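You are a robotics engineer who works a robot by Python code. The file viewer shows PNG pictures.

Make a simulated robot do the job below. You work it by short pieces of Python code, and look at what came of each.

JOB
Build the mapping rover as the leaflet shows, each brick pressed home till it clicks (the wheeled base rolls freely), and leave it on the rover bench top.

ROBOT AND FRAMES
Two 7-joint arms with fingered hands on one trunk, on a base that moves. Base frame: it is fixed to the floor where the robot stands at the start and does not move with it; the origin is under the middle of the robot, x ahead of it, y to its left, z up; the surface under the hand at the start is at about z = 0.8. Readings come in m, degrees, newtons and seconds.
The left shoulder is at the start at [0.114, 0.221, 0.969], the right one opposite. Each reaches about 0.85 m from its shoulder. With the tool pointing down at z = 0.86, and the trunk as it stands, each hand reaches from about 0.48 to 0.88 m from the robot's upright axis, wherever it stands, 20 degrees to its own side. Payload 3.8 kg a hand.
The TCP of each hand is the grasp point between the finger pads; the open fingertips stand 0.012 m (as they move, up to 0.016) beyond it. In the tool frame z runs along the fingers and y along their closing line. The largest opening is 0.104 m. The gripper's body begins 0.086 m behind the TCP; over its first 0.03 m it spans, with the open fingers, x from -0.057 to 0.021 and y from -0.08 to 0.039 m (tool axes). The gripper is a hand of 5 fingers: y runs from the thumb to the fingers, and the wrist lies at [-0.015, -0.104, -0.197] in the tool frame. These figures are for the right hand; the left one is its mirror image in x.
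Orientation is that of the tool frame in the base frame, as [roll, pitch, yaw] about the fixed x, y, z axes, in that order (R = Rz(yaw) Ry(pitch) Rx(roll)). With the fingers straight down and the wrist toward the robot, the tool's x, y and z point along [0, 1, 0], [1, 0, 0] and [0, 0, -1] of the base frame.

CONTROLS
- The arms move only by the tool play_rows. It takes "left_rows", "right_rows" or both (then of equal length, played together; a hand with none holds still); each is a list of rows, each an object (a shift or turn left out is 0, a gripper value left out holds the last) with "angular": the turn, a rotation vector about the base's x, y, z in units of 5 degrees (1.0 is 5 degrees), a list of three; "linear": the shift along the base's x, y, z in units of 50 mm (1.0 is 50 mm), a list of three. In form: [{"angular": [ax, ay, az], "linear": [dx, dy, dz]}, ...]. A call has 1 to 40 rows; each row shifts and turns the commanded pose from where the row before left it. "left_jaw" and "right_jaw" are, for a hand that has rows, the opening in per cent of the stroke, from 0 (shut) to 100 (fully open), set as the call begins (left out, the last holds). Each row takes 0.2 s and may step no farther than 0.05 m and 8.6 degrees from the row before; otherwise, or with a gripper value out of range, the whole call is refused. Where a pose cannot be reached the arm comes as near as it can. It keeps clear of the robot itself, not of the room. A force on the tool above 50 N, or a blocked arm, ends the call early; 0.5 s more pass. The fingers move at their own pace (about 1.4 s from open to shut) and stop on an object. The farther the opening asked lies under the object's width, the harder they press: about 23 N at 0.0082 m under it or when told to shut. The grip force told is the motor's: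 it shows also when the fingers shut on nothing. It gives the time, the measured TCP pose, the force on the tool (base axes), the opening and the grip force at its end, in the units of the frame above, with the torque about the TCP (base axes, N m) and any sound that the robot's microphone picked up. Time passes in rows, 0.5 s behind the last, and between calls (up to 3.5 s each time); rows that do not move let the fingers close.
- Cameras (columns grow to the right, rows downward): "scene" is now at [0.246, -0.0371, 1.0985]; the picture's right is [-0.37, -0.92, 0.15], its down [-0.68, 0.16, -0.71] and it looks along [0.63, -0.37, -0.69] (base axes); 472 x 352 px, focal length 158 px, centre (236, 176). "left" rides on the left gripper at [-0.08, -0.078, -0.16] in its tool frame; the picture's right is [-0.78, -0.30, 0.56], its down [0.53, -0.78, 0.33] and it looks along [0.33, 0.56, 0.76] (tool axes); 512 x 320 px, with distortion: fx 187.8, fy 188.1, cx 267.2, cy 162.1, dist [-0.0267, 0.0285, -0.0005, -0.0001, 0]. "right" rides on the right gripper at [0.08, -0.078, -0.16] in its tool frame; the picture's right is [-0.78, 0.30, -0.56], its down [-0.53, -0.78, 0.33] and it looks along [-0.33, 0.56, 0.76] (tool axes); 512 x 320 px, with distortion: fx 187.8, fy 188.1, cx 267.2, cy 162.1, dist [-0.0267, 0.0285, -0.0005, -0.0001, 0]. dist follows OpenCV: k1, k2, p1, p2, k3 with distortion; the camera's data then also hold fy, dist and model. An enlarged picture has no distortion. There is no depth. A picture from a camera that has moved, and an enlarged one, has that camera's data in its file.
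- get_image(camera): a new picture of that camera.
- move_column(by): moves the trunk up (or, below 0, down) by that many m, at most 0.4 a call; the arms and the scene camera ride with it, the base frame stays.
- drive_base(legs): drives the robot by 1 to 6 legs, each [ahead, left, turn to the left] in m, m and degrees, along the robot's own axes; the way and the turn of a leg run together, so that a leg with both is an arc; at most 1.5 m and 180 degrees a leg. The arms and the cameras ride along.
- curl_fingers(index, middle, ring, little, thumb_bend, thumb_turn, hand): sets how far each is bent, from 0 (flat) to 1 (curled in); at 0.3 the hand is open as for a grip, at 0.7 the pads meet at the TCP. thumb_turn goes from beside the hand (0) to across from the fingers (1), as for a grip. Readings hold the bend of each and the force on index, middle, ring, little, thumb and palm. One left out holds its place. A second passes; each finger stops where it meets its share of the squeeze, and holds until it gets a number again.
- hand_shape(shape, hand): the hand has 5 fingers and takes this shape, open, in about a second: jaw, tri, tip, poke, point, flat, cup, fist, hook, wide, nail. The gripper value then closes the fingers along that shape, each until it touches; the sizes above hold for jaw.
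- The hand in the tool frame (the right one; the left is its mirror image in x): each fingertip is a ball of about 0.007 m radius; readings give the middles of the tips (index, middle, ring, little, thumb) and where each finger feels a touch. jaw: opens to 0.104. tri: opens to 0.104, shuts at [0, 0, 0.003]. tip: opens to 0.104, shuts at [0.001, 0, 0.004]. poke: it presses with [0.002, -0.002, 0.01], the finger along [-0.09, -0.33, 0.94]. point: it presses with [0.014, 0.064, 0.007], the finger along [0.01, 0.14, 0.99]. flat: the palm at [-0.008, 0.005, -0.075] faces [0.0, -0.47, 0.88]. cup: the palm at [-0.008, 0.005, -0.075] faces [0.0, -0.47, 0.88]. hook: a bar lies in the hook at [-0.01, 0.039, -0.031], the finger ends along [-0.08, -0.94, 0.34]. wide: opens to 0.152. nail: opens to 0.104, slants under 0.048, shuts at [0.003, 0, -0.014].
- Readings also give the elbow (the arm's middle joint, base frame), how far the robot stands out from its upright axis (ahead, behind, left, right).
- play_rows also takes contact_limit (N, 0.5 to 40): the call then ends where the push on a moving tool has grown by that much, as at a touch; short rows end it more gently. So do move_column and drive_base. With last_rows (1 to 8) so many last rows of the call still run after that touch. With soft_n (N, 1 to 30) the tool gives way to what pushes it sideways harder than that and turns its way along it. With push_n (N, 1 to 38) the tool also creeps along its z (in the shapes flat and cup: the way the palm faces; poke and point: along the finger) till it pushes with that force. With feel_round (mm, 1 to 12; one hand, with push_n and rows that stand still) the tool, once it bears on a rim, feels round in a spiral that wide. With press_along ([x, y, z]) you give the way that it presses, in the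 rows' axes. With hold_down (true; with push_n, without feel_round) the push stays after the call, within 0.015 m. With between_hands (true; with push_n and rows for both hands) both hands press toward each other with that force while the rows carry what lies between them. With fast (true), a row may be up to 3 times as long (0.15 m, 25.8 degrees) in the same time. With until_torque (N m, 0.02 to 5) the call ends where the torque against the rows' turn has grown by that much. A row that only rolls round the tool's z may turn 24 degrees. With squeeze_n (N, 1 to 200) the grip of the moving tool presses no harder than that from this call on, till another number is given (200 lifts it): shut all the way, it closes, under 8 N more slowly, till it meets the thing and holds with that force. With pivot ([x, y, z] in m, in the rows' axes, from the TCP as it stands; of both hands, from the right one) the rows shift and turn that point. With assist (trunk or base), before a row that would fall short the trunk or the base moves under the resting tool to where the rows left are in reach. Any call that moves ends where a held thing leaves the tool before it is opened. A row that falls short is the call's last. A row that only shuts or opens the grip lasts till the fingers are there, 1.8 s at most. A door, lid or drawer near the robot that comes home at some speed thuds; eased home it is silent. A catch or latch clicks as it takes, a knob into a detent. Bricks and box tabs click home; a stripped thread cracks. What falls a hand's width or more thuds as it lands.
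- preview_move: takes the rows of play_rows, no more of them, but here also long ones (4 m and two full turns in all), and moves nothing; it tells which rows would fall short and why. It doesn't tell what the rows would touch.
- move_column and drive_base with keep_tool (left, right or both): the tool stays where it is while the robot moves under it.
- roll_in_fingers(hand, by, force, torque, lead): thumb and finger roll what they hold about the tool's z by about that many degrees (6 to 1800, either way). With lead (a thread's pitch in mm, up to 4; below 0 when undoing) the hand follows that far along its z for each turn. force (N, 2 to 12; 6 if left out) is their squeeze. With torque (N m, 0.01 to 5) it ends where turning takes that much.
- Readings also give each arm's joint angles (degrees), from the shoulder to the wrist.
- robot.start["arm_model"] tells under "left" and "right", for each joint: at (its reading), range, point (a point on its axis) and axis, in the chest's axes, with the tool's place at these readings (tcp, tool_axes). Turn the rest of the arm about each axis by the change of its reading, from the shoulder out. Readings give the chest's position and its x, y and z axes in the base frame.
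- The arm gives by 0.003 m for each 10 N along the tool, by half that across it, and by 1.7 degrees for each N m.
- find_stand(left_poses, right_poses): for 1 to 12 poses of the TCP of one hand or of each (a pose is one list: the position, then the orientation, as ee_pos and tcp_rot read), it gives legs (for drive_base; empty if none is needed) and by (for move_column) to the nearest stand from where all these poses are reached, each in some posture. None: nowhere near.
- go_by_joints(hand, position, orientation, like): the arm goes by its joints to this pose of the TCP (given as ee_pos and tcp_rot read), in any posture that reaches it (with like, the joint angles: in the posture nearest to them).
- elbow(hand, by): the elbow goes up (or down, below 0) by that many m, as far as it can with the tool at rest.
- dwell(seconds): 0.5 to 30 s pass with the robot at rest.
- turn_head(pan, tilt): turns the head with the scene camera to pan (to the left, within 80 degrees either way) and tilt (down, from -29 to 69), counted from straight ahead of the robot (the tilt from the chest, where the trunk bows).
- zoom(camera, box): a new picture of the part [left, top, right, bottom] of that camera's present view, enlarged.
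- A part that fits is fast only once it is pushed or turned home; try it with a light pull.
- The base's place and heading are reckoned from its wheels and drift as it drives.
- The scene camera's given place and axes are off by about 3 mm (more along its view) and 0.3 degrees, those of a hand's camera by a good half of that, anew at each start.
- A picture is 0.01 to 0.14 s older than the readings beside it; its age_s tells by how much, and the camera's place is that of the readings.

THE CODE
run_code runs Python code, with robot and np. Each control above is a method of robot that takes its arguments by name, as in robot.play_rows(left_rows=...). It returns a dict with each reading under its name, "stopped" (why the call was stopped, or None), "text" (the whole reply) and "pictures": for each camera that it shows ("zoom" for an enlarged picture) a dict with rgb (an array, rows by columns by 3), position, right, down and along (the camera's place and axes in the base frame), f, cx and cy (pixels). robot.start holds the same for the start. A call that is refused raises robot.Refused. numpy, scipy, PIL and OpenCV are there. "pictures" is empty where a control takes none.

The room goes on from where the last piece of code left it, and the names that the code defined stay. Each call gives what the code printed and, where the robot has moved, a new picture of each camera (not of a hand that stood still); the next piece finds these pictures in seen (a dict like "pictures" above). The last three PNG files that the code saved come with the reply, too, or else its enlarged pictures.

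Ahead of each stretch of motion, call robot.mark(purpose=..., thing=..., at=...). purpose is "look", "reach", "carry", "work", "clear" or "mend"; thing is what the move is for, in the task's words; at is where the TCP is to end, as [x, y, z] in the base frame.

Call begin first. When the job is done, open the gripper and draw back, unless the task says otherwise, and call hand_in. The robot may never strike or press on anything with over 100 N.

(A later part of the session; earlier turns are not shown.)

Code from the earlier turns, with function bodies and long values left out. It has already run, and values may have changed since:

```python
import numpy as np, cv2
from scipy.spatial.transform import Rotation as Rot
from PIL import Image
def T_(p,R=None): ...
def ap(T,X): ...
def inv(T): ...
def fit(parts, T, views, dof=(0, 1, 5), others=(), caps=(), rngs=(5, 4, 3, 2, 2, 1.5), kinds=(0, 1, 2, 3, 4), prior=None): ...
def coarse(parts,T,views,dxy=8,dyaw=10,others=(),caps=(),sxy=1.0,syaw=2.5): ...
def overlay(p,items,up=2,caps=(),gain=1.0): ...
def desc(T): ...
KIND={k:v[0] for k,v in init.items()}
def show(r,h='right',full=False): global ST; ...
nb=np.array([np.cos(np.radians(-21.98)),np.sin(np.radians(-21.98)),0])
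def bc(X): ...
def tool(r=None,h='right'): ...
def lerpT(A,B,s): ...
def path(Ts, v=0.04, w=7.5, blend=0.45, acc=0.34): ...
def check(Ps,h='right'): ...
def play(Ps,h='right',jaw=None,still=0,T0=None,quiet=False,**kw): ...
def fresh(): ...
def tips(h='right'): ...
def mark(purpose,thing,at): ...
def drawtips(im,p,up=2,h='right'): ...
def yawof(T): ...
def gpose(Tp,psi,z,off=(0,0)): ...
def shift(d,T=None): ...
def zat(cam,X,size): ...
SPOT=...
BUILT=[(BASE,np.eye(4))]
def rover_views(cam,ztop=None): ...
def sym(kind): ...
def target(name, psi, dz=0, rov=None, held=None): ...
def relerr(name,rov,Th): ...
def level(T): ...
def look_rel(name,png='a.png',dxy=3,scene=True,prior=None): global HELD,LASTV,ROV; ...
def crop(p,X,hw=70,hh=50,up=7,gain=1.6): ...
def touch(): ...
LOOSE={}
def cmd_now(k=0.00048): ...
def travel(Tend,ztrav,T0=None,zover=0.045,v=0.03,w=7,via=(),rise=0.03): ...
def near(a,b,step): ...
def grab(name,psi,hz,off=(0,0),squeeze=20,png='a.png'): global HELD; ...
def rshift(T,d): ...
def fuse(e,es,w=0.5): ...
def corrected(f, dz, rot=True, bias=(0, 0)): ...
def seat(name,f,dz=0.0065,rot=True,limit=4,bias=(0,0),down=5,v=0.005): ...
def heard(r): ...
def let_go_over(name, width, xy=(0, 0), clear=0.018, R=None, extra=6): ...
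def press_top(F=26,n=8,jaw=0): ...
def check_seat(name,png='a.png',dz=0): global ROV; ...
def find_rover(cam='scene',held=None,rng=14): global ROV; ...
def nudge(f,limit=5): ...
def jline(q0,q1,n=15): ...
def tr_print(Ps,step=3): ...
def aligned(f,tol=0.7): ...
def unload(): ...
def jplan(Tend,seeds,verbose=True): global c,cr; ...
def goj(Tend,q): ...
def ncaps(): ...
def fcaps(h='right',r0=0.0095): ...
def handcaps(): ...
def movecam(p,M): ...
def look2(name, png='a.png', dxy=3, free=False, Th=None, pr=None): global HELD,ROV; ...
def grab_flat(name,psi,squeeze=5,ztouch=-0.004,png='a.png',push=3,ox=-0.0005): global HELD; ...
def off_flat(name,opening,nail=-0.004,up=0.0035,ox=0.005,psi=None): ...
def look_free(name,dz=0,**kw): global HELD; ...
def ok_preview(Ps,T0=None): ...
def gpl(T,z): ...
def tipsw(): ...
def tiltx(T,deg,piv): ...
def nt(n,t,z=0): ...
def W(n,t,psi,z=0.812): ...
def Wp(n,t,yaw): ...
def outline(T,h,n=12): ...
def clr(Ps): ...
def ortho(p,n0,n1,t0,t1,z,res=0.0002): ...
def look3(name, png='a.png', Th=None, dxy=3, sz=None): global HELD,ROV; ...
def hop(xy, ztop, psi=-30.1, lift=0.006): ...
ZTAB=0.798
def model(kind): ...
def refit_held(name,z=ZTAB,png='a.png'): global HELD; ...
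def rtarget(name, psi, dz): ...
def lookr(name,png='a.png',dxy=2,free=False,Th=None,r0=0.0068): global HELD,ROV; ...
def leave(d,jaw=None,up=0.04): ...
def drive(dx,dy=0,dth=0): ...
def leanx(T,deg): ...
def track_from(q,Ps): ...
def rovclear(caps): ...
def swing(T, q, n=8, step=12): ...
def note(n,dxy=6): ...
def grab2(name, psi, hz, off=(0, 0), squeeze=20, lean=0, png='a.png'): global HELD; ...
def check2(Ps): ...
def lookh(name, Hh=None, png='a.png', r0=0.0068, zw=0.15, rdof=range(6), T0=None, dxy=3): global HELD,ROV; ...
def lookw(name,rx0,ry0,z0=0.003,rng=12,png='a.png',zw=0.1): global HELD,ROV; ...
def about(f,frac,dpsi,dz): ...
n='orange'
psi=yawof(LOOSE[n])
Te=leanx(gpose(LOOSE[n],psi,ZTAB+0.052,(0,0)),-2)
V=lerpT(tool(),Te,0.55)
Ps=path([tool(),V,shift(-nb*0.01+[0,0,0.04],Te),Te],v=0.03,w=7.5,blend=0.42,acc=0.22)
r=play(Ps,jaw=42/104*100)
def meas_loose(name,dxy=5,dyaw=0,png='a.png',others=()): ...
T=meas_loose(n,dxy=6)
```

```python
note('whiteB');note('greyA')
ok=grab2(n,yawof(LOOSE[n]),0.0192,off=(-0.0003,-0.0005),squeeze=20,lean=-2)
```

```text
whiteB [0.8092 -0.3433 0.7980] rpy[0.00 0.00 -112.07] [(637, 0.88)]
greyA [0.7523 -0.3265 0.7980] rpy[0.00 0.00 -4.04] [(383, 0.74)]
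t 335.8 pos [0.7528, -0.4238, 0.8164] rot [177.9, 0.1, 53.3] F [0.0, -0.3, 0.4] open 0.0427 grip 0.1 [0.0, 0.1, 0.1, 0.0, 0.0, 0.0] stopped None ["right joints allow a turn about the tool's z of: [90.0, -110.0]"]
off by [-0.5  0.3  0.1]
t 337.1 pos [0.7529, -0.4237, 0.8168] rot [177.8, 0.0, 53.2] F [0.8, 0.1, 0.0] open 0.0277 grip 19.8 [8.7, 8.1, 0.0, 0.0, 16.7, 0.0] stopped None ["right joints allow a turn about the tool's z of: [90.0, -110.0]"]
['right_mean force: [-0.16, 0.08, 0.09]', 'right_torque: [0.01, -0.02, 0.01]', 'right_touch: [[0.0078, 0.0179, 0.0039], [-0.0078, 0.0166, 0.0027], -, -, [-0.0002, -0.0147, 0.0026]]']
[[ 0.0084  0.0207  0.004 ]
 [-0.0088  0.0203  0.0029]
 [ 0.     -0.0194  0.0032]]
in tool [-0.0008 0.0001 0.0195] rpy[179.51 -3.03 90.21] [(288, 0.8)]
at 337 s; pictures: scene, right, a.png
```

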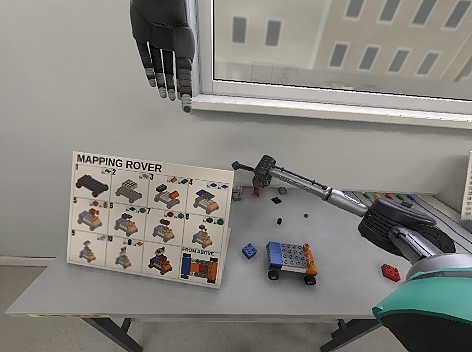

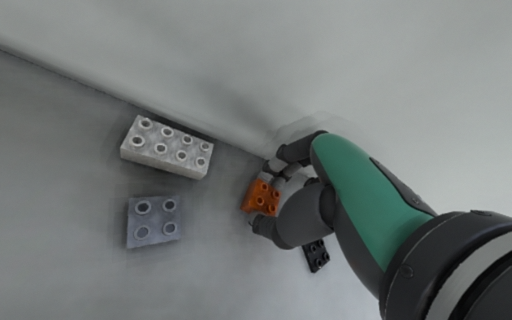

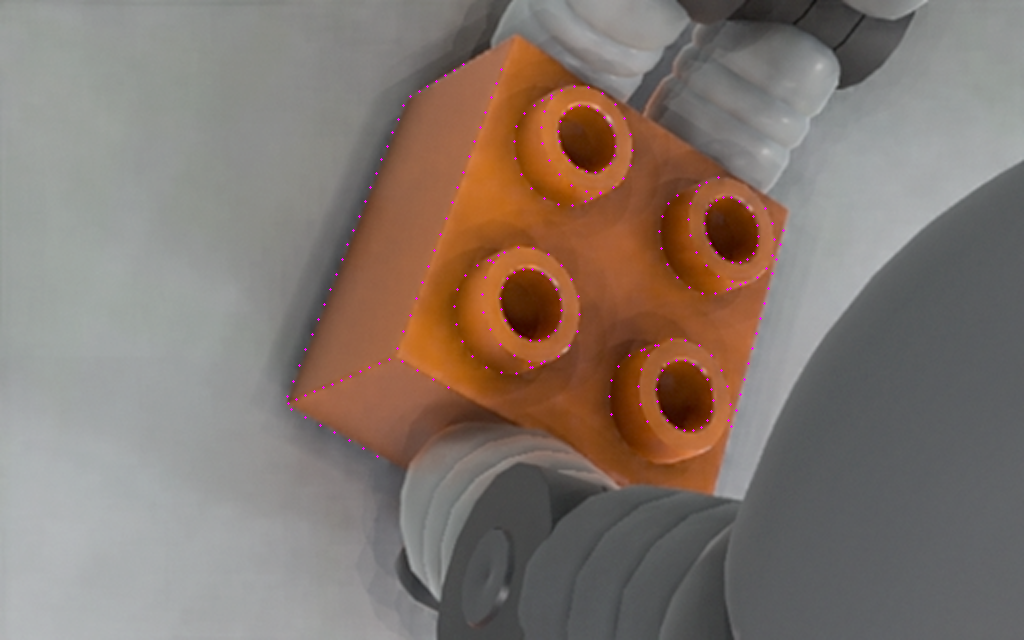

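```python
Te=target(n,61,0.019);T0=tool()
V1=shift(-nb*0.008+[0,0,0.07],T0);V2=lerpT(T0,Te,0.5);V2[:3,3]=[0.59,-0.42,0.945]
Ps=path([T0,V1,V2,shift([0,0,0.04],Te),Te],v=0.03,w=7.5,blend=0.42,acc=0.22);check2(Ps)
mark('carry','orange 2x2 brick',Te[:3,3])
if ok_preview(Ps+[shift([0,0,-0.02],Te)]):
    r=play(Ps);print(ST['right_joint angles']);touch()
    e=look2(n)
```

```text
rows 20 leaflet 0.075 wall 0.031 elbow z>=1.02 joint margin 8 ik err 0.0000 end q [ 75. 121. -77. 136. 129. -50. -62.]
arm over rover 0.099 elbow end [ 0.07 -0.54  1.17]
t 341.5 pos [0.4262, -0.3697, 0.8936] rot [177.1, -0.2, 151.8] F [0.3, 0.1, 0.1] open 0.0252 grip 20.0 [9.0, 9.1, 0.1, 0.0, 18.1, 0.0] stopped None ["right joints allow a turn about the tool's z of: [20.0, -170.0]"]
[76.7, 120.5, -79.1, 136.0, 127.5, -50.6, -62.3]
['right_torque: [0.02, 0.03, -0.01]', 'right_touch: [[0.0092, 0.0161, 0.0036], [-0.009, 0.0165, 0.0022], -, -, [-0.0002, -0.0161, 0.0031]]']
held [-0.0009 -0.0005 0.0192] rpy[179.20 -2.47 89.64] slid [-0.1 -0.6 -0.2] | rover [0.4352 -0.3546 0.8296] rpy[-0.08 -0.06 -118.79] [(793, 0.77), (939, 0.73)] [(1856, 0.8)] scene-hand [ 0.6 -0.7  0.2]
err hand [ 0.66  0.45 18.24  0.51  0.68  1.01] [(273, 0.71)] 
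err both [ 1.2   0.11 19.09  0.7   0.5   0.95] [(282, 0.61), (266, 0.85)]
at 342 s; pictures: scene, right, a.png
```

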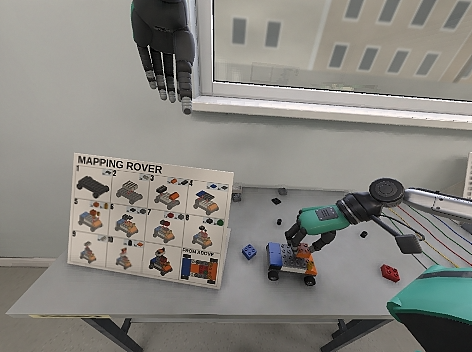

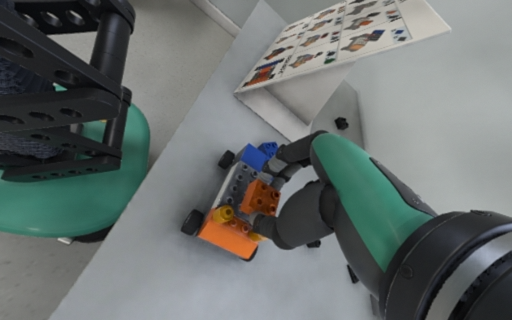

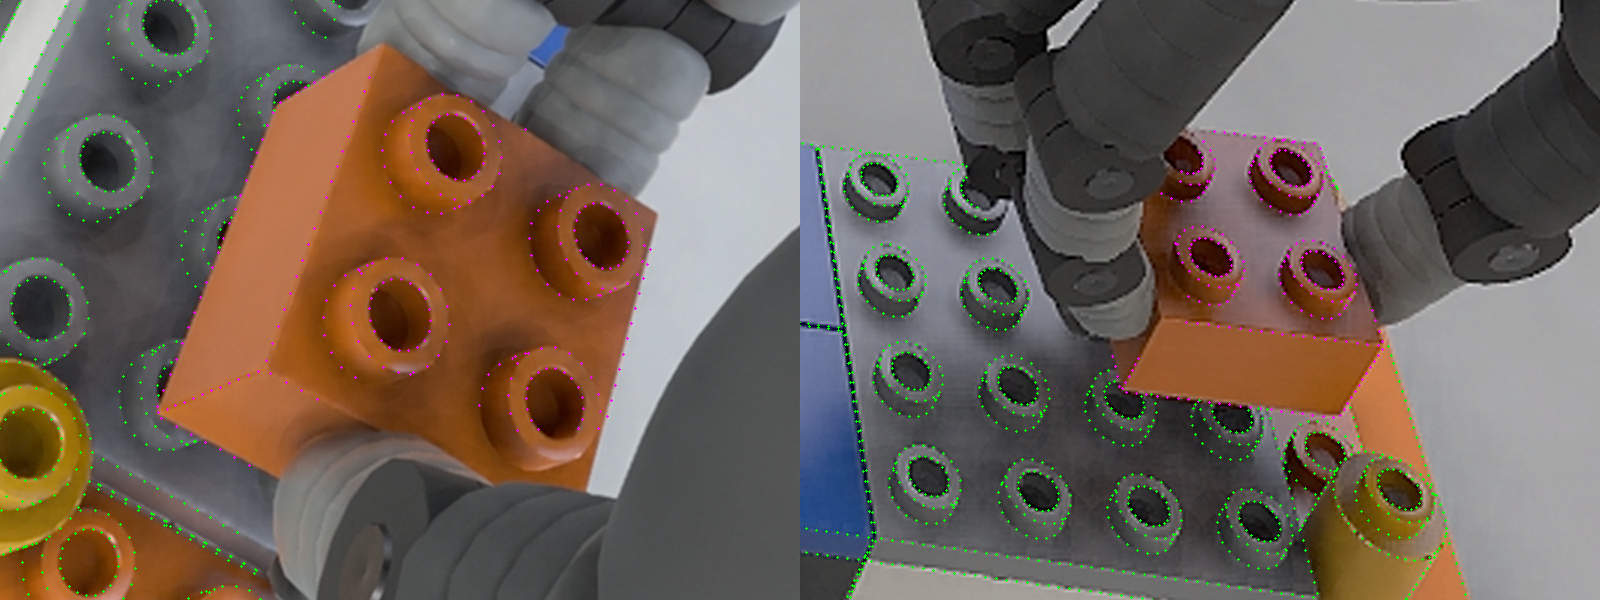

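```python
f=e.copy();f[0]=1.0;f[1]=0.25;f[2]=18.8
r=seat(n,f,dz=0.0065,limit=4,down=4,v=0.005);print(heard(r))
e=look2(n)
```

```text
t 344.1 pos [0.4269, -0.3689, 0.8777] rot [177.6, -1.1, 150.8] F [0.4, 0.2, 1.0] open 0.0252 grip 20.1 [9.1, 8.9, 0.0, 0.0, 18.2, 0.0] stopped stopped in row 9 (right hand): the force on the tool changed by as much as was asked; the commanded pose now lies on the row's line, as far along as the tool got ["right joints allow a turn about the tool's z of: [20.0, -170.0]", "stopped in row 9 (right hand): the force on the tool changed by as much as was asked; the commanded pose now lies on the row's line, as far along as the tool got"]
['right_torque: [0.02, -0.01, 0.02]', 'right_touch: [[0.0086, 0.0167, 0.004], [-0.0083, 0.0163, 0.0028], -, -, [-0.0001, -0.0158, 0.0031]]']
False
held [-0.0008 -0.0004 0.0194] rpy[179.32 -2.37 89.70] slid [0.1 0.1 0.2] | rover [0.4350 -0.3547 0.8294] rpy[-0.12 0.01 -118.83] [(703, 0.78), (811, 0.73)] [(1734, 0.8)] scene-hand [ 0.8 -0.7  0.6]
err hand [-0.38  0.27  2.78 -0.36  0.17 -0.09] [(273, 0.69)] 
err both [-0.07  0.08  3.25 -0.29  0.03 -0.07] [(279, 0.67), (272, 0.87)]
at 344 s; pictures: scene, right, a.png
```

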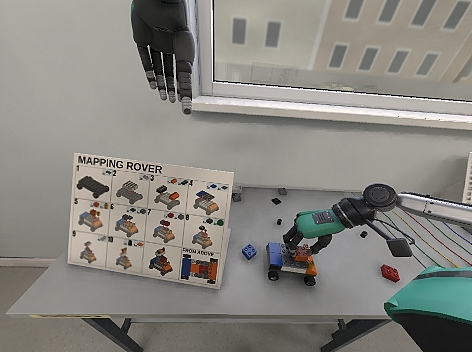

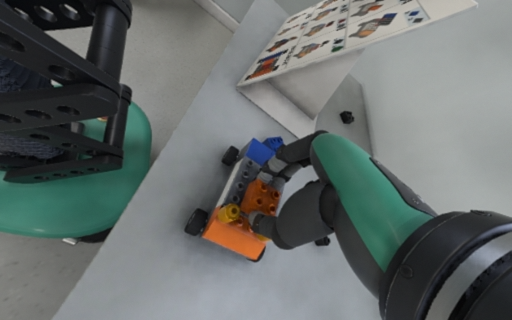

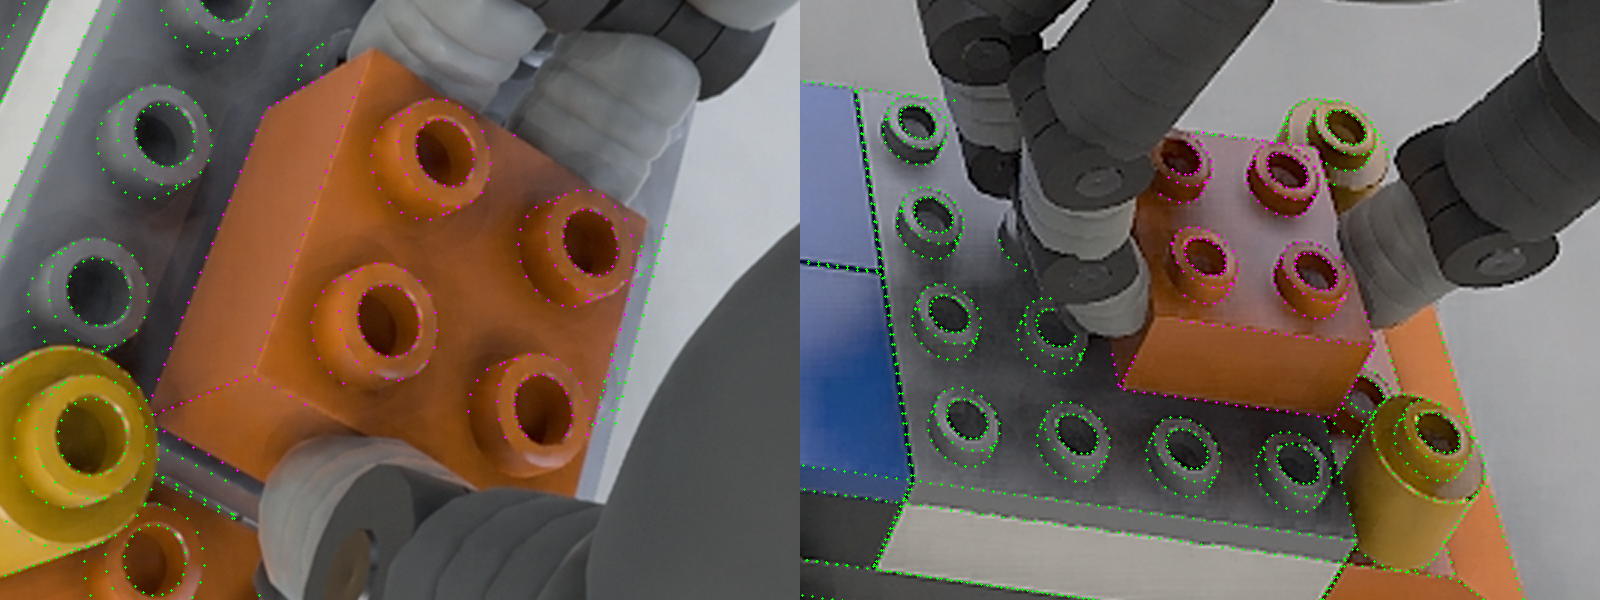

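```python
mark('work','orange 2x2 brick (press it home)',tool()[:3,3]-[0,0,0.003])
r=play([],still=6,jaw=0,squeeze_n=26,push_n=18,press_along=[0,0,-1]);touch();print(heard(r))
e=look2(n)
```

```text
t 345.5 pos [0.4273, -0.3683, 0.8734] rot [177.4, -0.9, 150.8] F [0.2, 0.5, 17.2] open 0.0252 grip 22.8 [11.6, 11.4, 0.0, 0.0, 23.1, 0.0] stopped None ["right joints allow a turn about the tool's z of: [20.0, -170.0]", 'heard: click']
['right_mean force: [-0.69, 0.26, 11.0]', 'right_torque: [-0.01, 0.03, 0.03]', 'right_touch: [[0.0083, 0.0165, 0.0035], [-0.0085, 0.0158, 0.0035], -, -, [0.0002, -0.0159, 0.0032]]']
True
held [-0.0008 -0.0006 0.0181] rpy[179.20 -2.51 89.85] slid [-0.1 -0.2 -1.3] | rover [0.4355 -0.3543 0.8297] rpy[-0.11 0.04 -118.84] [(726, 0.78), (839, 0.75)] [(1713, 0.8)] scene-hand [ 0.6 -0.4  0.2]
err hand [ 0.04 -0.01 -0.07 -0.12 -0.07 -0.27] [(254, 0.74)] 
err both [-0.02  0.08 -0.08  0.02  0.05 -0.22] [(279, 0.73), (272, 0.89)]
at 346 s; pictures: scene, right, a.png
```

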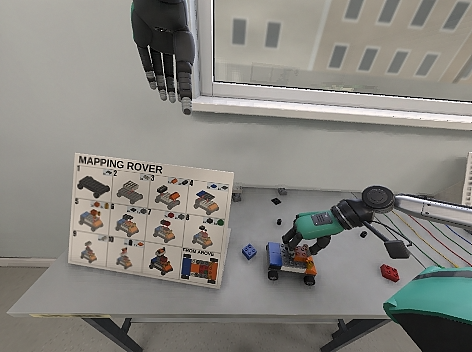

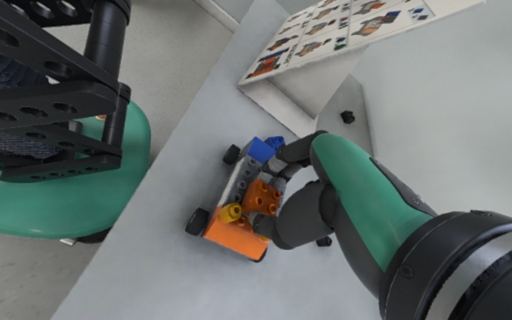

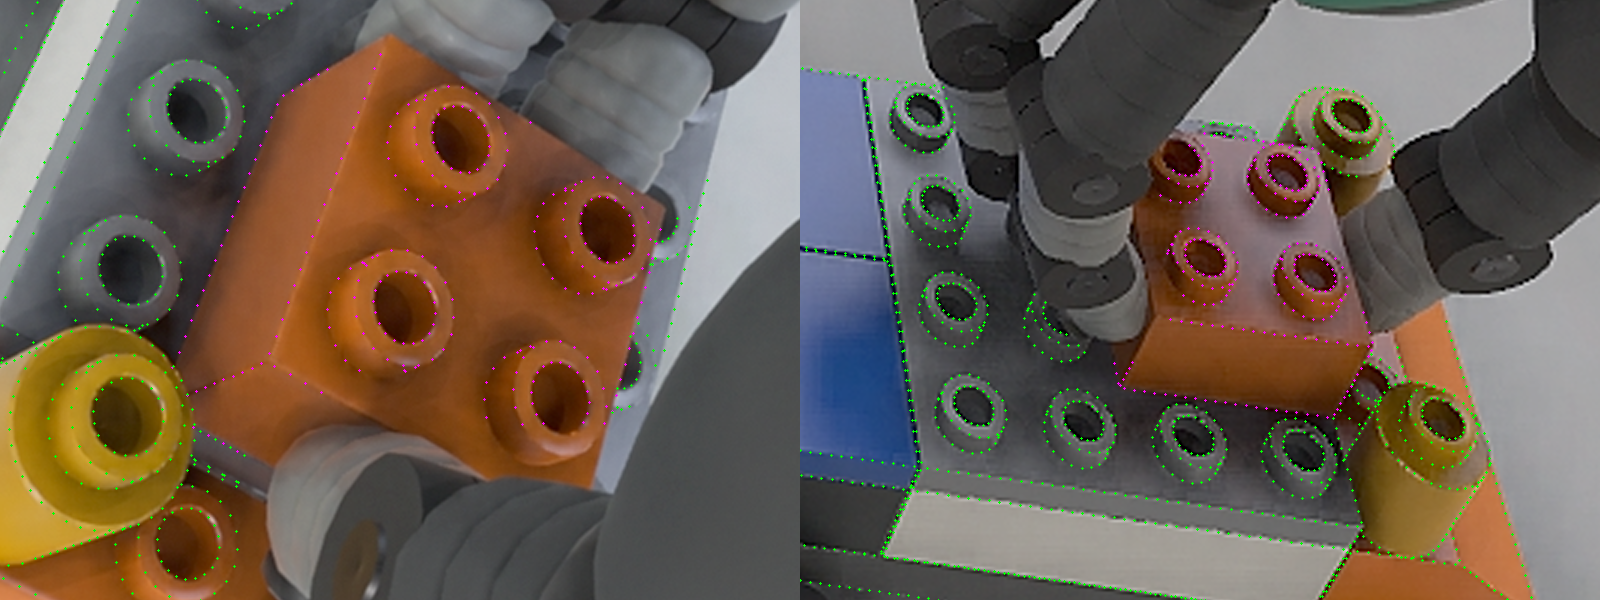

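```python
BUILT.append((KIND[n],SPOT[n]))
def release(opening,d,up=0.035):
    Tc=cmd_now();T0=tool()
    if ST['right_ft_force'][2]>3: play(path([Tc,shift([0,0,0.0002],T0)],v=0.005,acc=0.7),T0=Tc)
    T0=tool();return play([T0,T0]+path([T0,shift([0,0,up],T0),shift(d,T0)],v=0.022,acc=0.25,blend=0.4),jaw=opening/104*100)
mark('clear','orange 2x2 brick',tool()[:3,3]+[0.04,-0.02,0.065])
r=release(43,[0.04,-0.02,0.065],up=0.045)
r=robot.hand_shape(shape='nail',hand='right');show(r)
n='bplate';psi=yawof(LOOSE[n]);Te=gpose(LOOSE[n],psi,ZTAB+0.03,(0,0));print(psi,bc(Te[:3,3]))
Ps=travel(Te,0.93,zover=0.05,via=[lerpT(tool(),shift([0,0,0.105],Te),0.6)]);check2(Ps)
mark('reach','black 2x2 plate',LOOSE[n][:3,3])
if ok_preview(Ps+[shift([0,0,-0.03],Te)]):
    r=play(Ps,jaw=41);print(tips()[[0,1,4]],ST['right_joint angles'])
    T=meas_loose(n,dxy=6)
```

```text
t 346.4 pos [0.4257, -0.3695, 0.8746] rot [177.7, -1.2, 150.8] F [-0.2, -0.1, -1.0] open 0.0251 grip 23.4 [11.0, 9.7, 0.0, 0.0, 20.9, 0.0] stopped None ["right joints allow a turn about the tool's z of: [20.0, -170.0]"]
t 349.6 pos [0.4674, -0.389, 0.9395] rot [177.7, -1.2, 150.7] F [0.5, 0.7, 1.0] open 0.0427 grip 0.1 [0.0, 0.0, 0.1, 0.0, 0.0, 0.0] stopped None ["right joints allow a turn about the tool's z of: [40.0, -150.0]"]
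t 350.5 pos [0.4672, -0.3888, 0.9395] rot [177.7, -1.2, 150.7] F [1.3, 0.3, 0.7] open 0.0907 grip 0.1 [0.0, 0.0, 0.0, 0.1, 0.1, 0.0] stopped None []
6.957487020684377 [ 0.8128 -0.1976  0.828 ]
rows 14 leaflet 0.163 wall 0.058 elbow z>=1.08 joint margin 18 ik err 0.0000 end q [ 65.  79. -64.  93.  79. -44.   8.]
arm over rover 0.153 elbow end [ 0.26 -0.56  1.08]
t 353.9 pos [0.6796, -0.4881, 0.8279] rot [-179.9, 0.1, 96.9] F [-0.2, -1.3, 0.4] open 0.042 grip 0.1 [0.1, 0.1, 0.0, 0.0, 0.0, 0.0] stopped None ["right joints allow a turn about the tool's z of: [170.0, -90.0]"]
[[ 0.0015  0.029  -0.0139]
 [-0.0088 -0.0037 -0.0468]
 [ 0.0005 -0.0295 -0.0164]] [62.6, 79.5, -61.9, 92.9, 78.1, -44.7, 8.0]
free z [0.6815 -0.4901 0.7970] rpy[0.00 0.00 6.95] [(321, 0.75)]
fit [0.6813 -0.4900 0.7974] rpy[0.00 0.00 6.96] [(320, 0.71)] moved [ 1.5 -2.5 -0.6] in tool [-0.0020 0.0016 0.0305] rpy[-179.90 0.10 89.94]
at 354 s; pictures: scene, right, a.png
```

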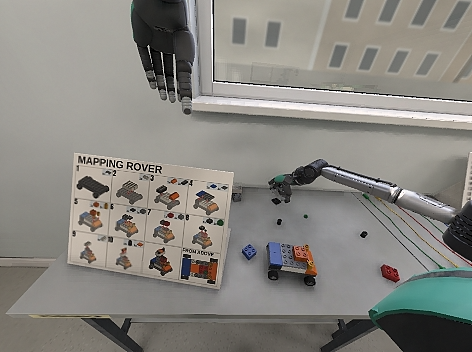

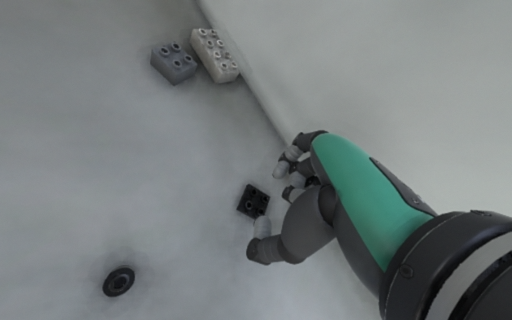

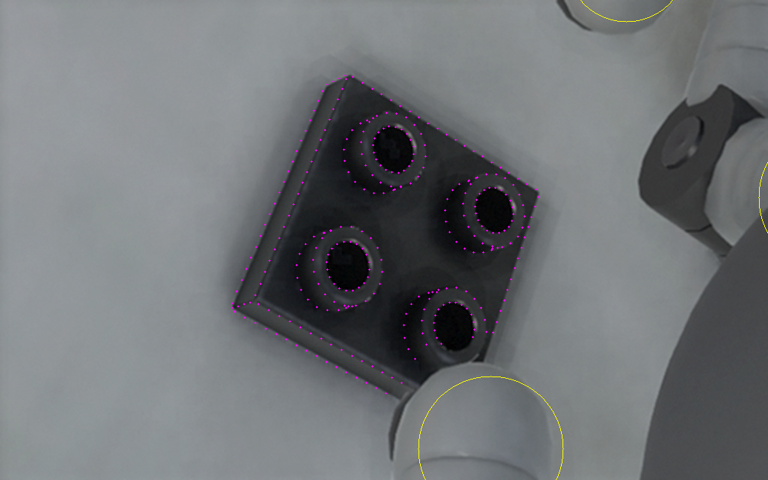

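```python
note('greyB')
grab_flat(n,yawof(LOOSE[n]))
```

```text
Traceback (most recent call last):
  File "code168", line 2, in <module>
    note('greyB')
    ~~~~^^^^^^^^^
  File "code146", line 4, in note
    T=coarse(k,LOOSE[n],[p],dxy,0 if k[1]==1 else 3,(),caps)[0];T1,i1,_=fit(k,T,[p],dof=(0,1) if k[1]==1 else (0,1,5),caps=caps);print(n,desc(T1),i1);LOOSE[n]=T1
                                                                        ~~~^^^^^^^^^^^^^^^^^^^^^^^^^^^^^^^^^^^^^^^^^^^^^^^^^^^^^
ValueError: need at least one array to concatenate
at 354 s; pictures: 1035_zoom.png
```

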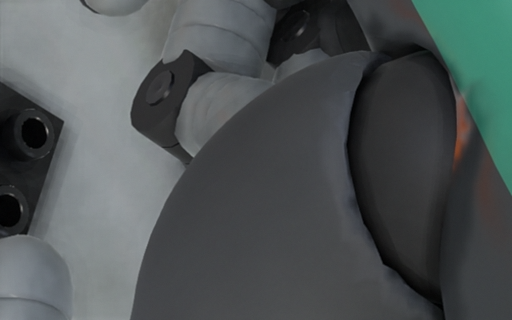

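```python
grab_flat(n,yawof(LOOSE[n]))
```

```text
t 357.0 pos [0.6809, -0.4897, 0.7936] rot [179.9, 0.1, 96.7] F [-0.3, -0.3, 1.2] open 0.0421 grip 0.0 [1.7, 0.0, 0.1, 0.0, 0.0, 0.1] stopped stopped in row 12 (right hand): the force on the tool changed by as much as was asked; the commanded pose now lies on the row's line, as far along as the tool got ["right joints allow a turn about the tool's z of: [160.0, -80.0]", "stopped in row 12 (right hand): the force on the tool changed by as much as was asked; the commanded pose now lies on the row's line, as far along as the tool got"]
touch z rel table -0.0044
t 359.1 pos [0.6822, -0.4903, 0.7934] rot [-180.0, 0.1, 96.7] F [0.0, -0.4, 2.9] open 0.027 grip 4.7 [6.2, 0.1, 0.0, 0.0, 7.1, 0.1] stopped None ["right joints allow a turn about the tool's z of: [160.0, -80.0]"]
['right_mean force: [-0.7, -0.41, 3.05]', 'right_torque: [0.03, -0.03, -0.03]', 'right_touch: [[0.0007, 0.0149, -0.0108], -, -, -, [0.0004, -0.0156, -0.0101]]']
[[ 0.0028  0.0195 -0.014 ]
 [ 0.002  -0.0216 -0.0157]]
fit [0.6817 -0.4899 0.7971] rpy[0.00 0.00 7.47] [(266, 0.71)]
in tool [0.0005 -0.0004 -0.0037] rpy[-179.90 0.00 89.23]
at 359 s; pictures: scene, right, a.png
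```

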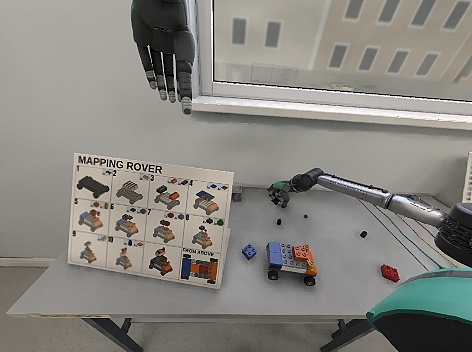

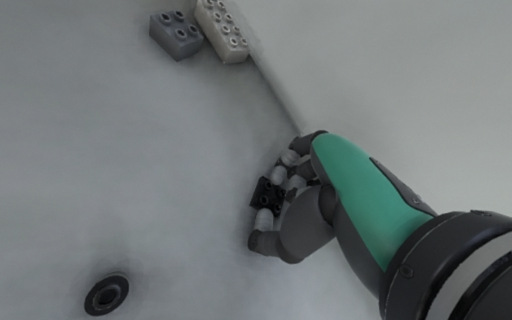

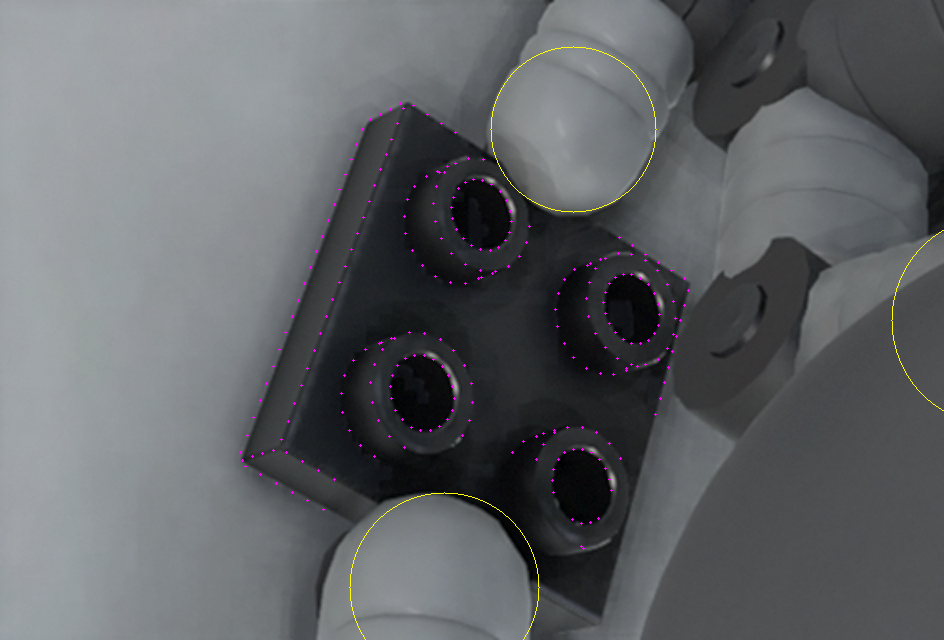

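```python
Te=target(n,61,0.013);T0=tool();Tc=cmd_now()
A=shift([0,0,0.024],T0);V1=shift([-0.01,0.003,0.10],T0);V2=lerpT(T0,Te,0.5);V2[2,3]=0.94
Ps=[shift([0,0,z],T0) for z in(0.003,0.009,0.016,0.024)]+path([A,V1,V2,shift([0,0,0.04],Te),Te],v=0.028,w=7,blend=0.42,acc=0.25);check2(Ps)
mark('carry','black 2x2 plate',Te[:3,3])
if ok_preview(Ps+[shift([0,0,-0.015],Te)]):
    r=play(Ps,T0=Tc);print(ST['right_joint angles']);touch()
    e=look2(n,pr=np.array([0,0,.03,.004,.004,0]))
```

```text
rows 21 leaflet 0.159 wall 0.055 elbow z>=1.07 joint margin 7 ik err 0.0000 end q [ 71. 119. -76. 137. 124. -48. -58.]
arm over rover 0.134 elbow end [ 0.09 -0.54  1.18]
t 363.6 pos [0.427, -0.3687, 0.883] rot [180.0, -0.3, 150.5] F [-0.1, 0.6, -0.6] open 0.0267 grip 5.3 [5.1, 0.0, 0.0, 0.0, 5.0, 0.1] stopped None ["right joints allow a turn about the tool's z of: [20.0, -170.0]"]
[71.7, 118.9, -76.3, 136.7, 123.5, -47.8, -57.8]
['right_torque: [-0.01, -0.02, -0.01]', 'right_touch: [[-0.0001, 0.0151, -0.0101], -, -, -, [0.0009, -0.0161, -0.009]]']
held [0.0003 -0.0006 -0.0033] rpy[172.70 -0.37 89.41] slid [-0.2 -0.2  0.4] | rover [0.4345 -0.3561 0.8300] rpy[-0.22 -0.19 -119.69] [(848, 0.79), (958, 0.73)] [(1858, 0.81)] scene-hand [ 1.4  0.2 -0. ]
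err hand [-0.72 -0.58 11.08  7.27  0.05  0.8 ] [(267, 0.73)] 
err both [-0.51 -0.72 11.43  7.23 -0.12  0.79] [(267, 0.73), (294, 0.75)]
at 364 s; pictures: scene, right, a.png
```

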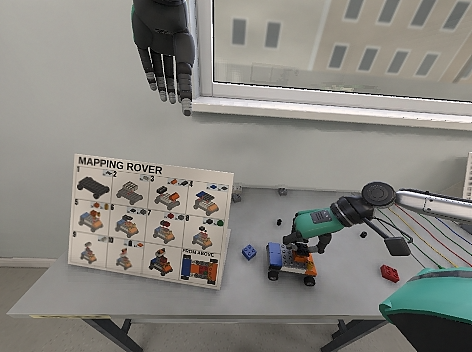

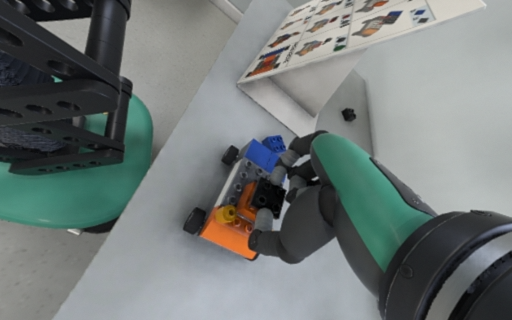

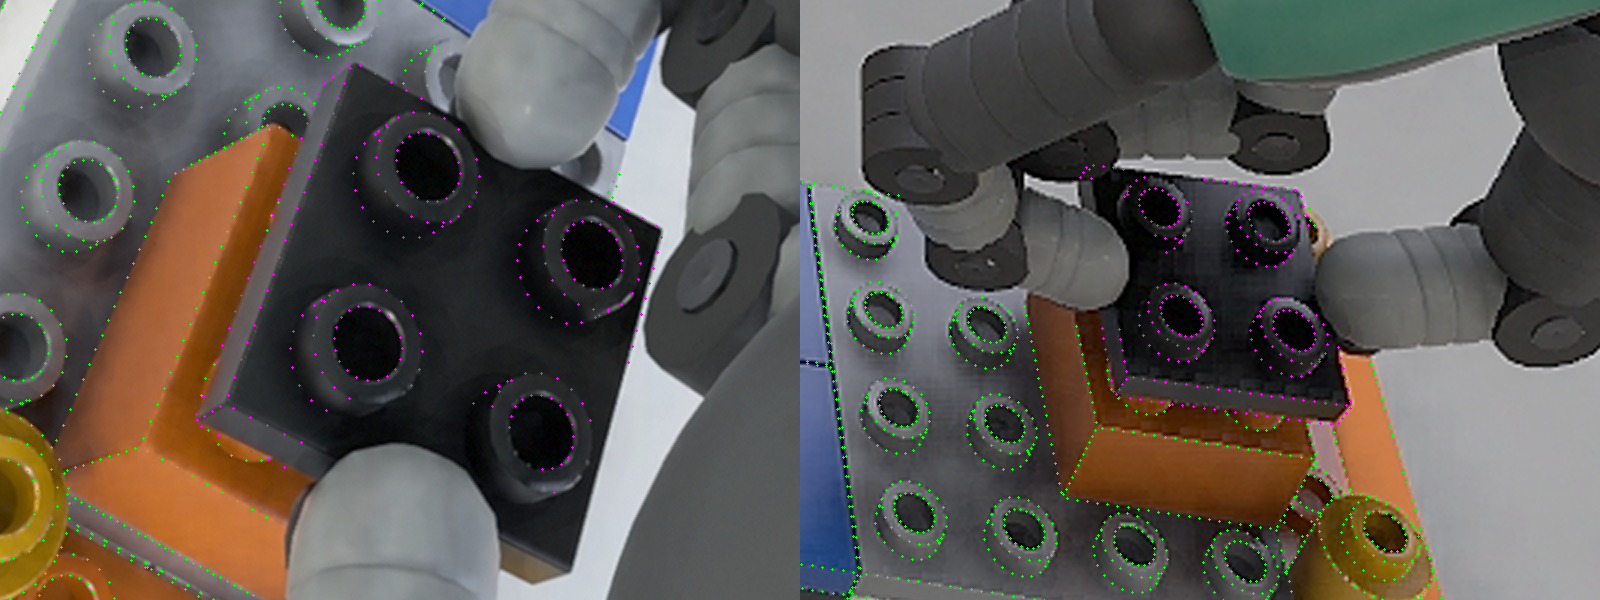

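```python
H=corrected(e,0.0075,rot=[0.75,1,1]);check([H,shift([0,0,-0.006],H)]);print(ok_preview([H,shift([0,0,-0.006],H)]))
r=seat(n,e,dz=0.0075,rot=[0.75,1,1],limit=3,down=5,v=0.004)
e=look2(n,pr=np.array([0,0,.03,.004,.004,0]))
```

```text
rows 2 leaflet 0.164 wall 0.310 elbow z>=1.17 joint margin 11 ik err 0.0000 end q [ 71. 116. -77. 133. 126. -51. -57.]
True
t 365.7 pos [0.4285, -0.3674, 0.8735] rot [179.6, -5.5, 149.9] F [-0.5, -1.0, 0.8] open 0.0267 grip 5.1 [5.4, 0.0, 0.0, 0.1, 5.6, 0.1] stopped stopped in row 8 (right hand): the force on the tool changed by as much as was asked; the commanded pose now lies on the row's line, as far along as the tool got ["right joints allow a turn about the tool's z of: [30.0, -160.0]", "stopped in row 8 (right hand): the force on the tool changed by as much as was asked; the commanded pose now lies on the row's line, as far along as the tool got"]
['right_torque: [-0.03, 0.01, 0.02]', 'right_touch: [[-0.0001, 0.0147, -0.0095], -, -, -, [0.0009, -0.0167, -0.0089]]']
held [0.0006 -0.0007 -0.0034] rpy[175.35 0.82 90.00] slid [ 0.3 -0.1 -0.1] | rover [0.4356 -0.3539 0.8289] rpy[-0.28 -0.09 -119.75] [(875, 0.79), (837, 0.75)] [(1829, 0.81)] scene-hand [ 0.8 -1.3  1. ]
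err hand [-0.14  0.14  2.88 -0.47  1.45 -0.46] [(277, 0.74)] 
err both [ 0.06  0.    3.23 -0.57  1.32 -0.46] [(277, 0.74), (303, 0.8)]
at 366 s; pictures: scene, right, a.png
```

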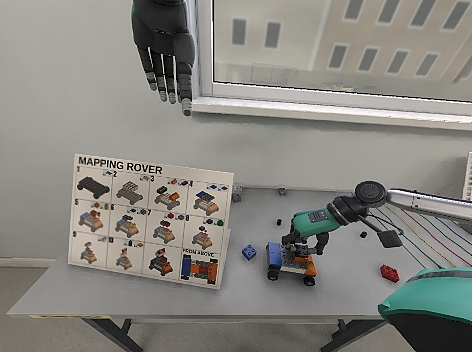

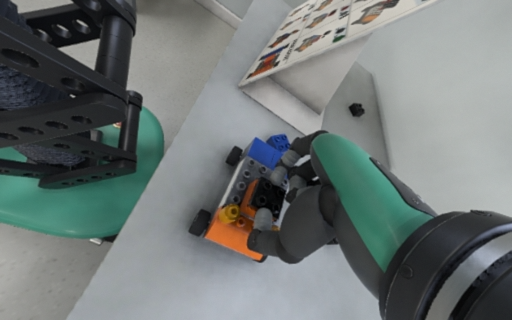

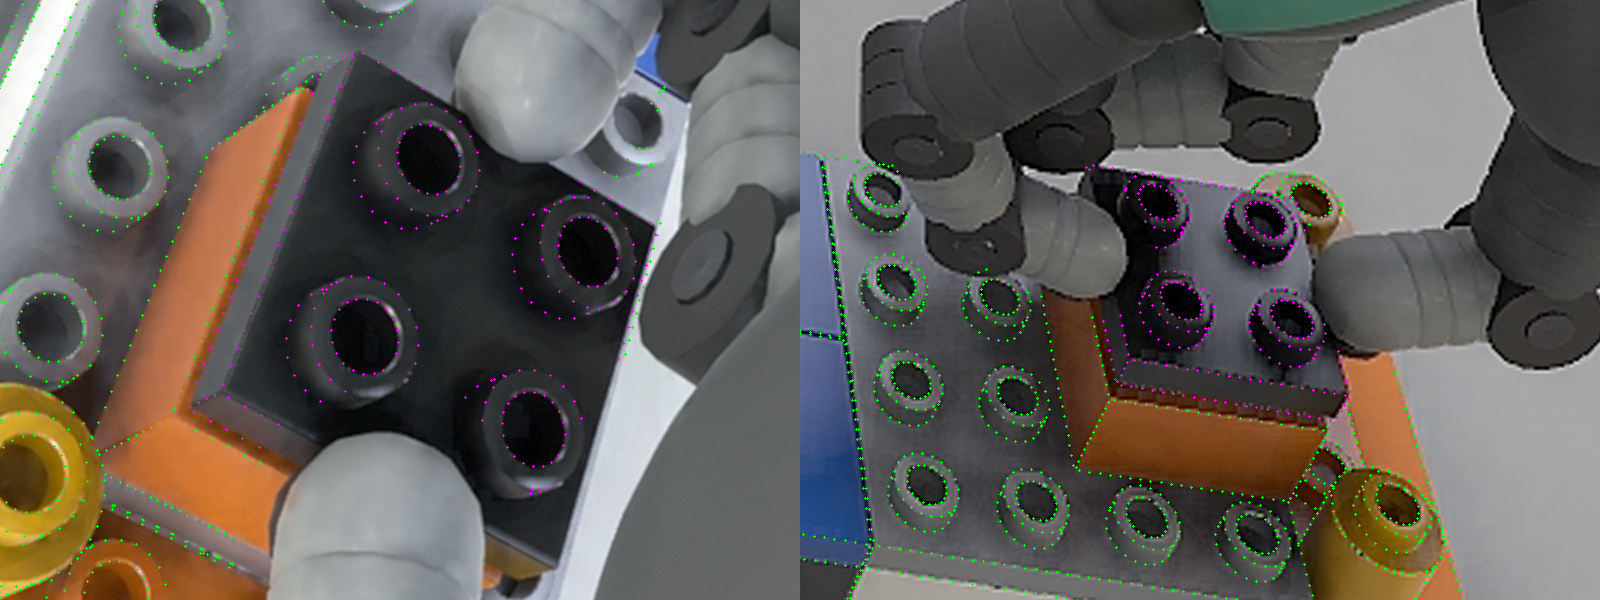

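```python
mark('work','black 2x2 plate (press it home)',tool()[:3,3]-[0,0,0.003])
r=play([],still=7,jaw=0,squeeze_n=14,push_n=15,press_along=[0,0,-1]);touch();print(heard(r),tips()[[0,4]])
e=look2(n,pr=np.array([0,0,.01,.004,.004,0]))
```

```text
t 367.5 pos [0.4274, -0.3682, 0.8676] rot [179.5, -5.2, 150.0] F [-1.5, 0.7, 10.7] open 0.0271 grip 14.4 [21.9, 0.0, 0.1, 0.1, 15.4, 0.1] stopped None ["right joints allow a turn about the tool's z of: [30.0, -160.0]", 'heard: click']
['right_mean force: [-0.69, 0.54, 8.96]', 'right_torque: [-0.04, 0.04, -0.03]', 'right_touch: [[0.003, 0.015, -0.0113], -, -, -, [0.0001, -0.017, -0.0104]]']
True [[ 0.0026  0.0197 -0.0148]
 [ 0.0029 -0.0222 -0.0144]]
held [0.0011 -0.0008 -0.0069] rpy[175.11 -0.61 90.04] slid [ 0.5 -0.1 -3.5] | rover [0.4343 -0.3546 0.8298] rpy[-0.20 -0.03 -119.63] [(892, 0.75), (879, 0.71)] [(1830, 0.77)] scene-hand [ 1.8 -1.   0.2]
err hand [ 0.05  0.06 -0.19 -0.07 -0.03 -0.42] [(277, 0.66)] 
err both [ 0.14  0.03 -0.04 -0.11 -0.08 -0.4 ] [(277, 0.64), (301, 0.71)]
at 367 s; pictures: scene, right, a.png
```

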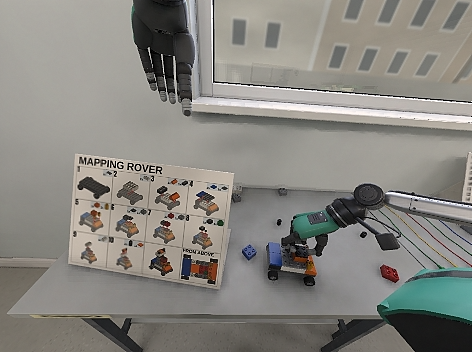

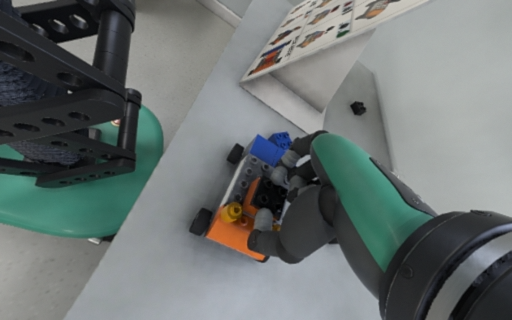

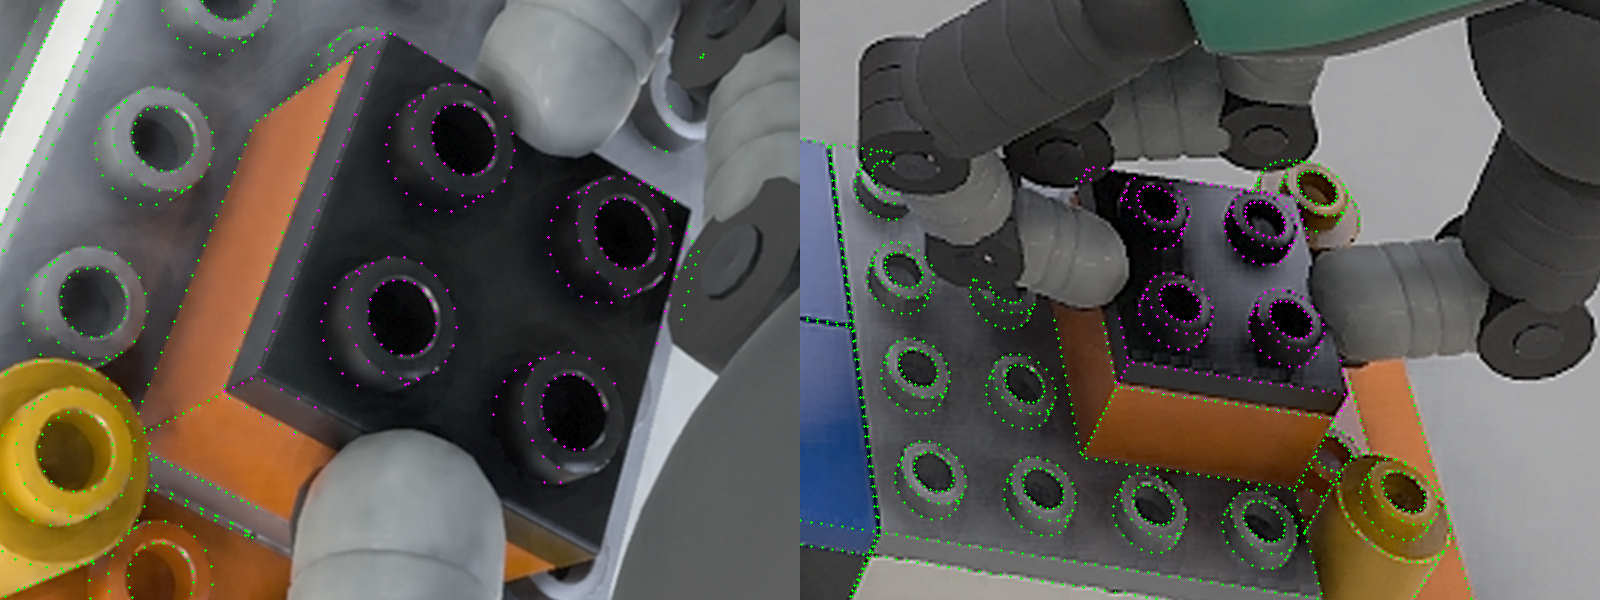

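```python
BUILT.append((KIND[n],SPOT[n]))
mark('clear','black 2x2 plate',tool()[:3,3]+[0.04,-0.03,0.07])
r=release(42,[0.04,-0.03,0.075],up=0.045)
r=robot.hand_shape(shape='tip',hand='right');show(r)
fresh();T,vw,caps=find_rover(rng=4);ROV=level(T)
def leany(T,deg,piv=(0,0,0.003)):
    # the hand's top leans toward tool +x
    return T@T_(piv)@T_([0,0,0],Rot.from_euler('y',-deg,degrees=True).as_matrix())@T_(-np.array(piv))
def handpts(op):
    # rough outline of the hand in the tip shape: (point, radius)
    h=op/2+0.007
    return [((0,h,0.004),0.009),((0,h+0.012,-0.018),0.011),((0.003,h+0.014,-0.04),0.012),((0.008,0.03,-0.085),0.014),((0,-h,0.003),0.01),((0,-h-0.014,-0.022),0.012),((-0.01,0.028,-0.085),0.013),((-0.028,0.026,-0.085),0.013),((-0.046,0.018,-0.085),0.012),((-0.046,0.0,-0.12),0.012),((-0.044,0.008,-0.05),0.011),((-0.028,0.012,-0.042),0.011),((-0.01,0.014,-0.036),0.011)]
def wallclr(Ps,op): return min(0.914-(ap(T,p)@nb)-r_ for T in Ps for p,r_ in handpts(op))
n='greyB';psi=yawof(LOOSE[n])+90;print(psi,bc(LOOSE[n][:3,3]))
for th in(20,25,30):
    Te=leany(gpose(LOOSE[n],psi,ZTAB+0.0185,(0,0)),th);print(th,ap(Te,[0,0,-0.1])-Te[:3,3],round(wallclr([Te],0.044),4))
```

```text
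t 368.2 pos [0.429, -0.3686, 0.8688] rot [179.7, -5.4, 150.0] F [0.3, -0.4, -1.2] open 0.0254 grip 14.1 [18.5, 0.1, 0.0, 0.1, 12.3, 0.0] stopped None ["right joints allow a turn about the tool's z of: [30.0, -160.0]"]
t 371.6 pos [0.4691, -0.3988, 0.9436] rot [179.6, -5.5, 149.9] F [-0.2, -0.5, -0.4] open 0.043 grip 0.0 [0.0, 0.0, 0.0, 0.1, 0.1, 0.0] stopped None ["right joints allow a turn about the tool's z of: [60.0, -80.0]"]
t 372.5 pos [0.4693, -0.3989, 0.9435] rot [179.6, -5.5, 149.9] F [0.8, 1.3, 0.6] open 0.0917 grip 0.1 [0.0, 0.0, 0.1, 0.0, 0.0, 0.0] stopped None []
rover scene [0.4357 -0.3558 0.8303] rpy[-0.11 0.21 -119.31] [(2394, 0.81)] moved [0.3 1.7 0.5]
73.45252933913886 [ 0.8762 -0.2412  0.798 ]
20 [-0.0328  0.0097  0.094 ] 0.0045
25 [-0.0405  0.012   0.0906] 0.0102
30 [-0.0479  0.0142  0.0866] 0.016
at 373 s; pictures: scene, right, 1076_zoom.png
```

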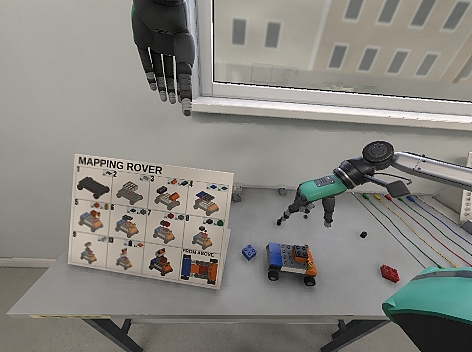

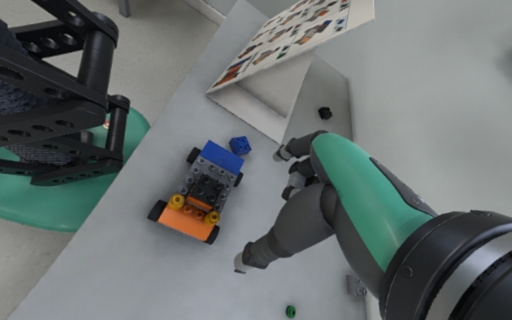

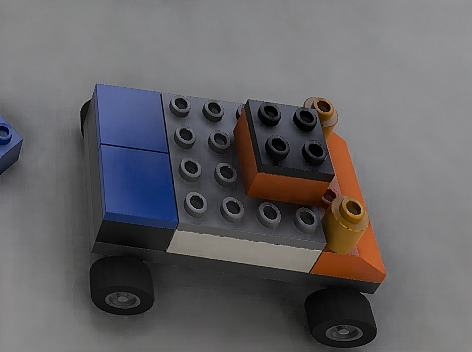

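```python
Tg=leany(gpose(LOOSE[n],psi,ZTAB+0.0185,(0,0)),25);Te=shift(-nb*0.008+[0,0,0.032],Tg)
V=lerpT(tool(),Te,0.6);V[2,3]=0.93
Ps=path([tool(),V,shift(-nb*0.018+[0,0,0.04],Te),Te],v=0.03,w=7,blend=0.42,acc=0.22);check2(Ps+[Tg]);print(wallclr(Ps,0.044))
mark('reach','grey 2x2 brick',Tg[:3,3])
if ok_preview(Ps+[Tg]):
    r=play(Ps,jaw=43/104*100);print(tips()[[0,4]],ST['right_joint angles'])
    T=meas_loose(n,dxy=6)
```

```text
rows 16 leaflet 0.170 wall 0.017 elbow z>=1.05 joint margin 23 ik err 0.0000 end q [  70.   65.  -64.   54.  122.  -62. -109.]
arm over rover 0.164 elbow end [ 0.32 -0.53  1.05]
0.018191632663781997
t 376.7 pos [0.7107, -0.547, 0.8483] rot [179.8, 25.0, 163.2] F [-0.3, 0.6, -0.4] open 0.0435 grip 0.1 [0.0, 0.0, 0.0, 0.0, 0.1, 0.0] stopped None ["right joints allow a turn about the tool's z of: [50.0, -90.0]"]
[[ 0.0014  0.0275  0.0045]
 [ 0.0004 -0.0296  0.003 ]] [71.6, 69.9, -64.2, 60.7, 122.1, -62.2, -104.5]
free z [0.7246 -0.5527 0.7975] rpy[0.00 0.00 -16.59] [(330, 0.65)]
fit [0.7243 -0.5528 0.7977] rpy[0.00 0.00 -16.60] [(330, 0.57)] moved [ 2.1 -1.1 -0.3] in tool [0.0080 -0.0018 0.0521] rpy[179.87 -25.00 179.87]
at 377 s; pictures: scene, right, a.png
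```

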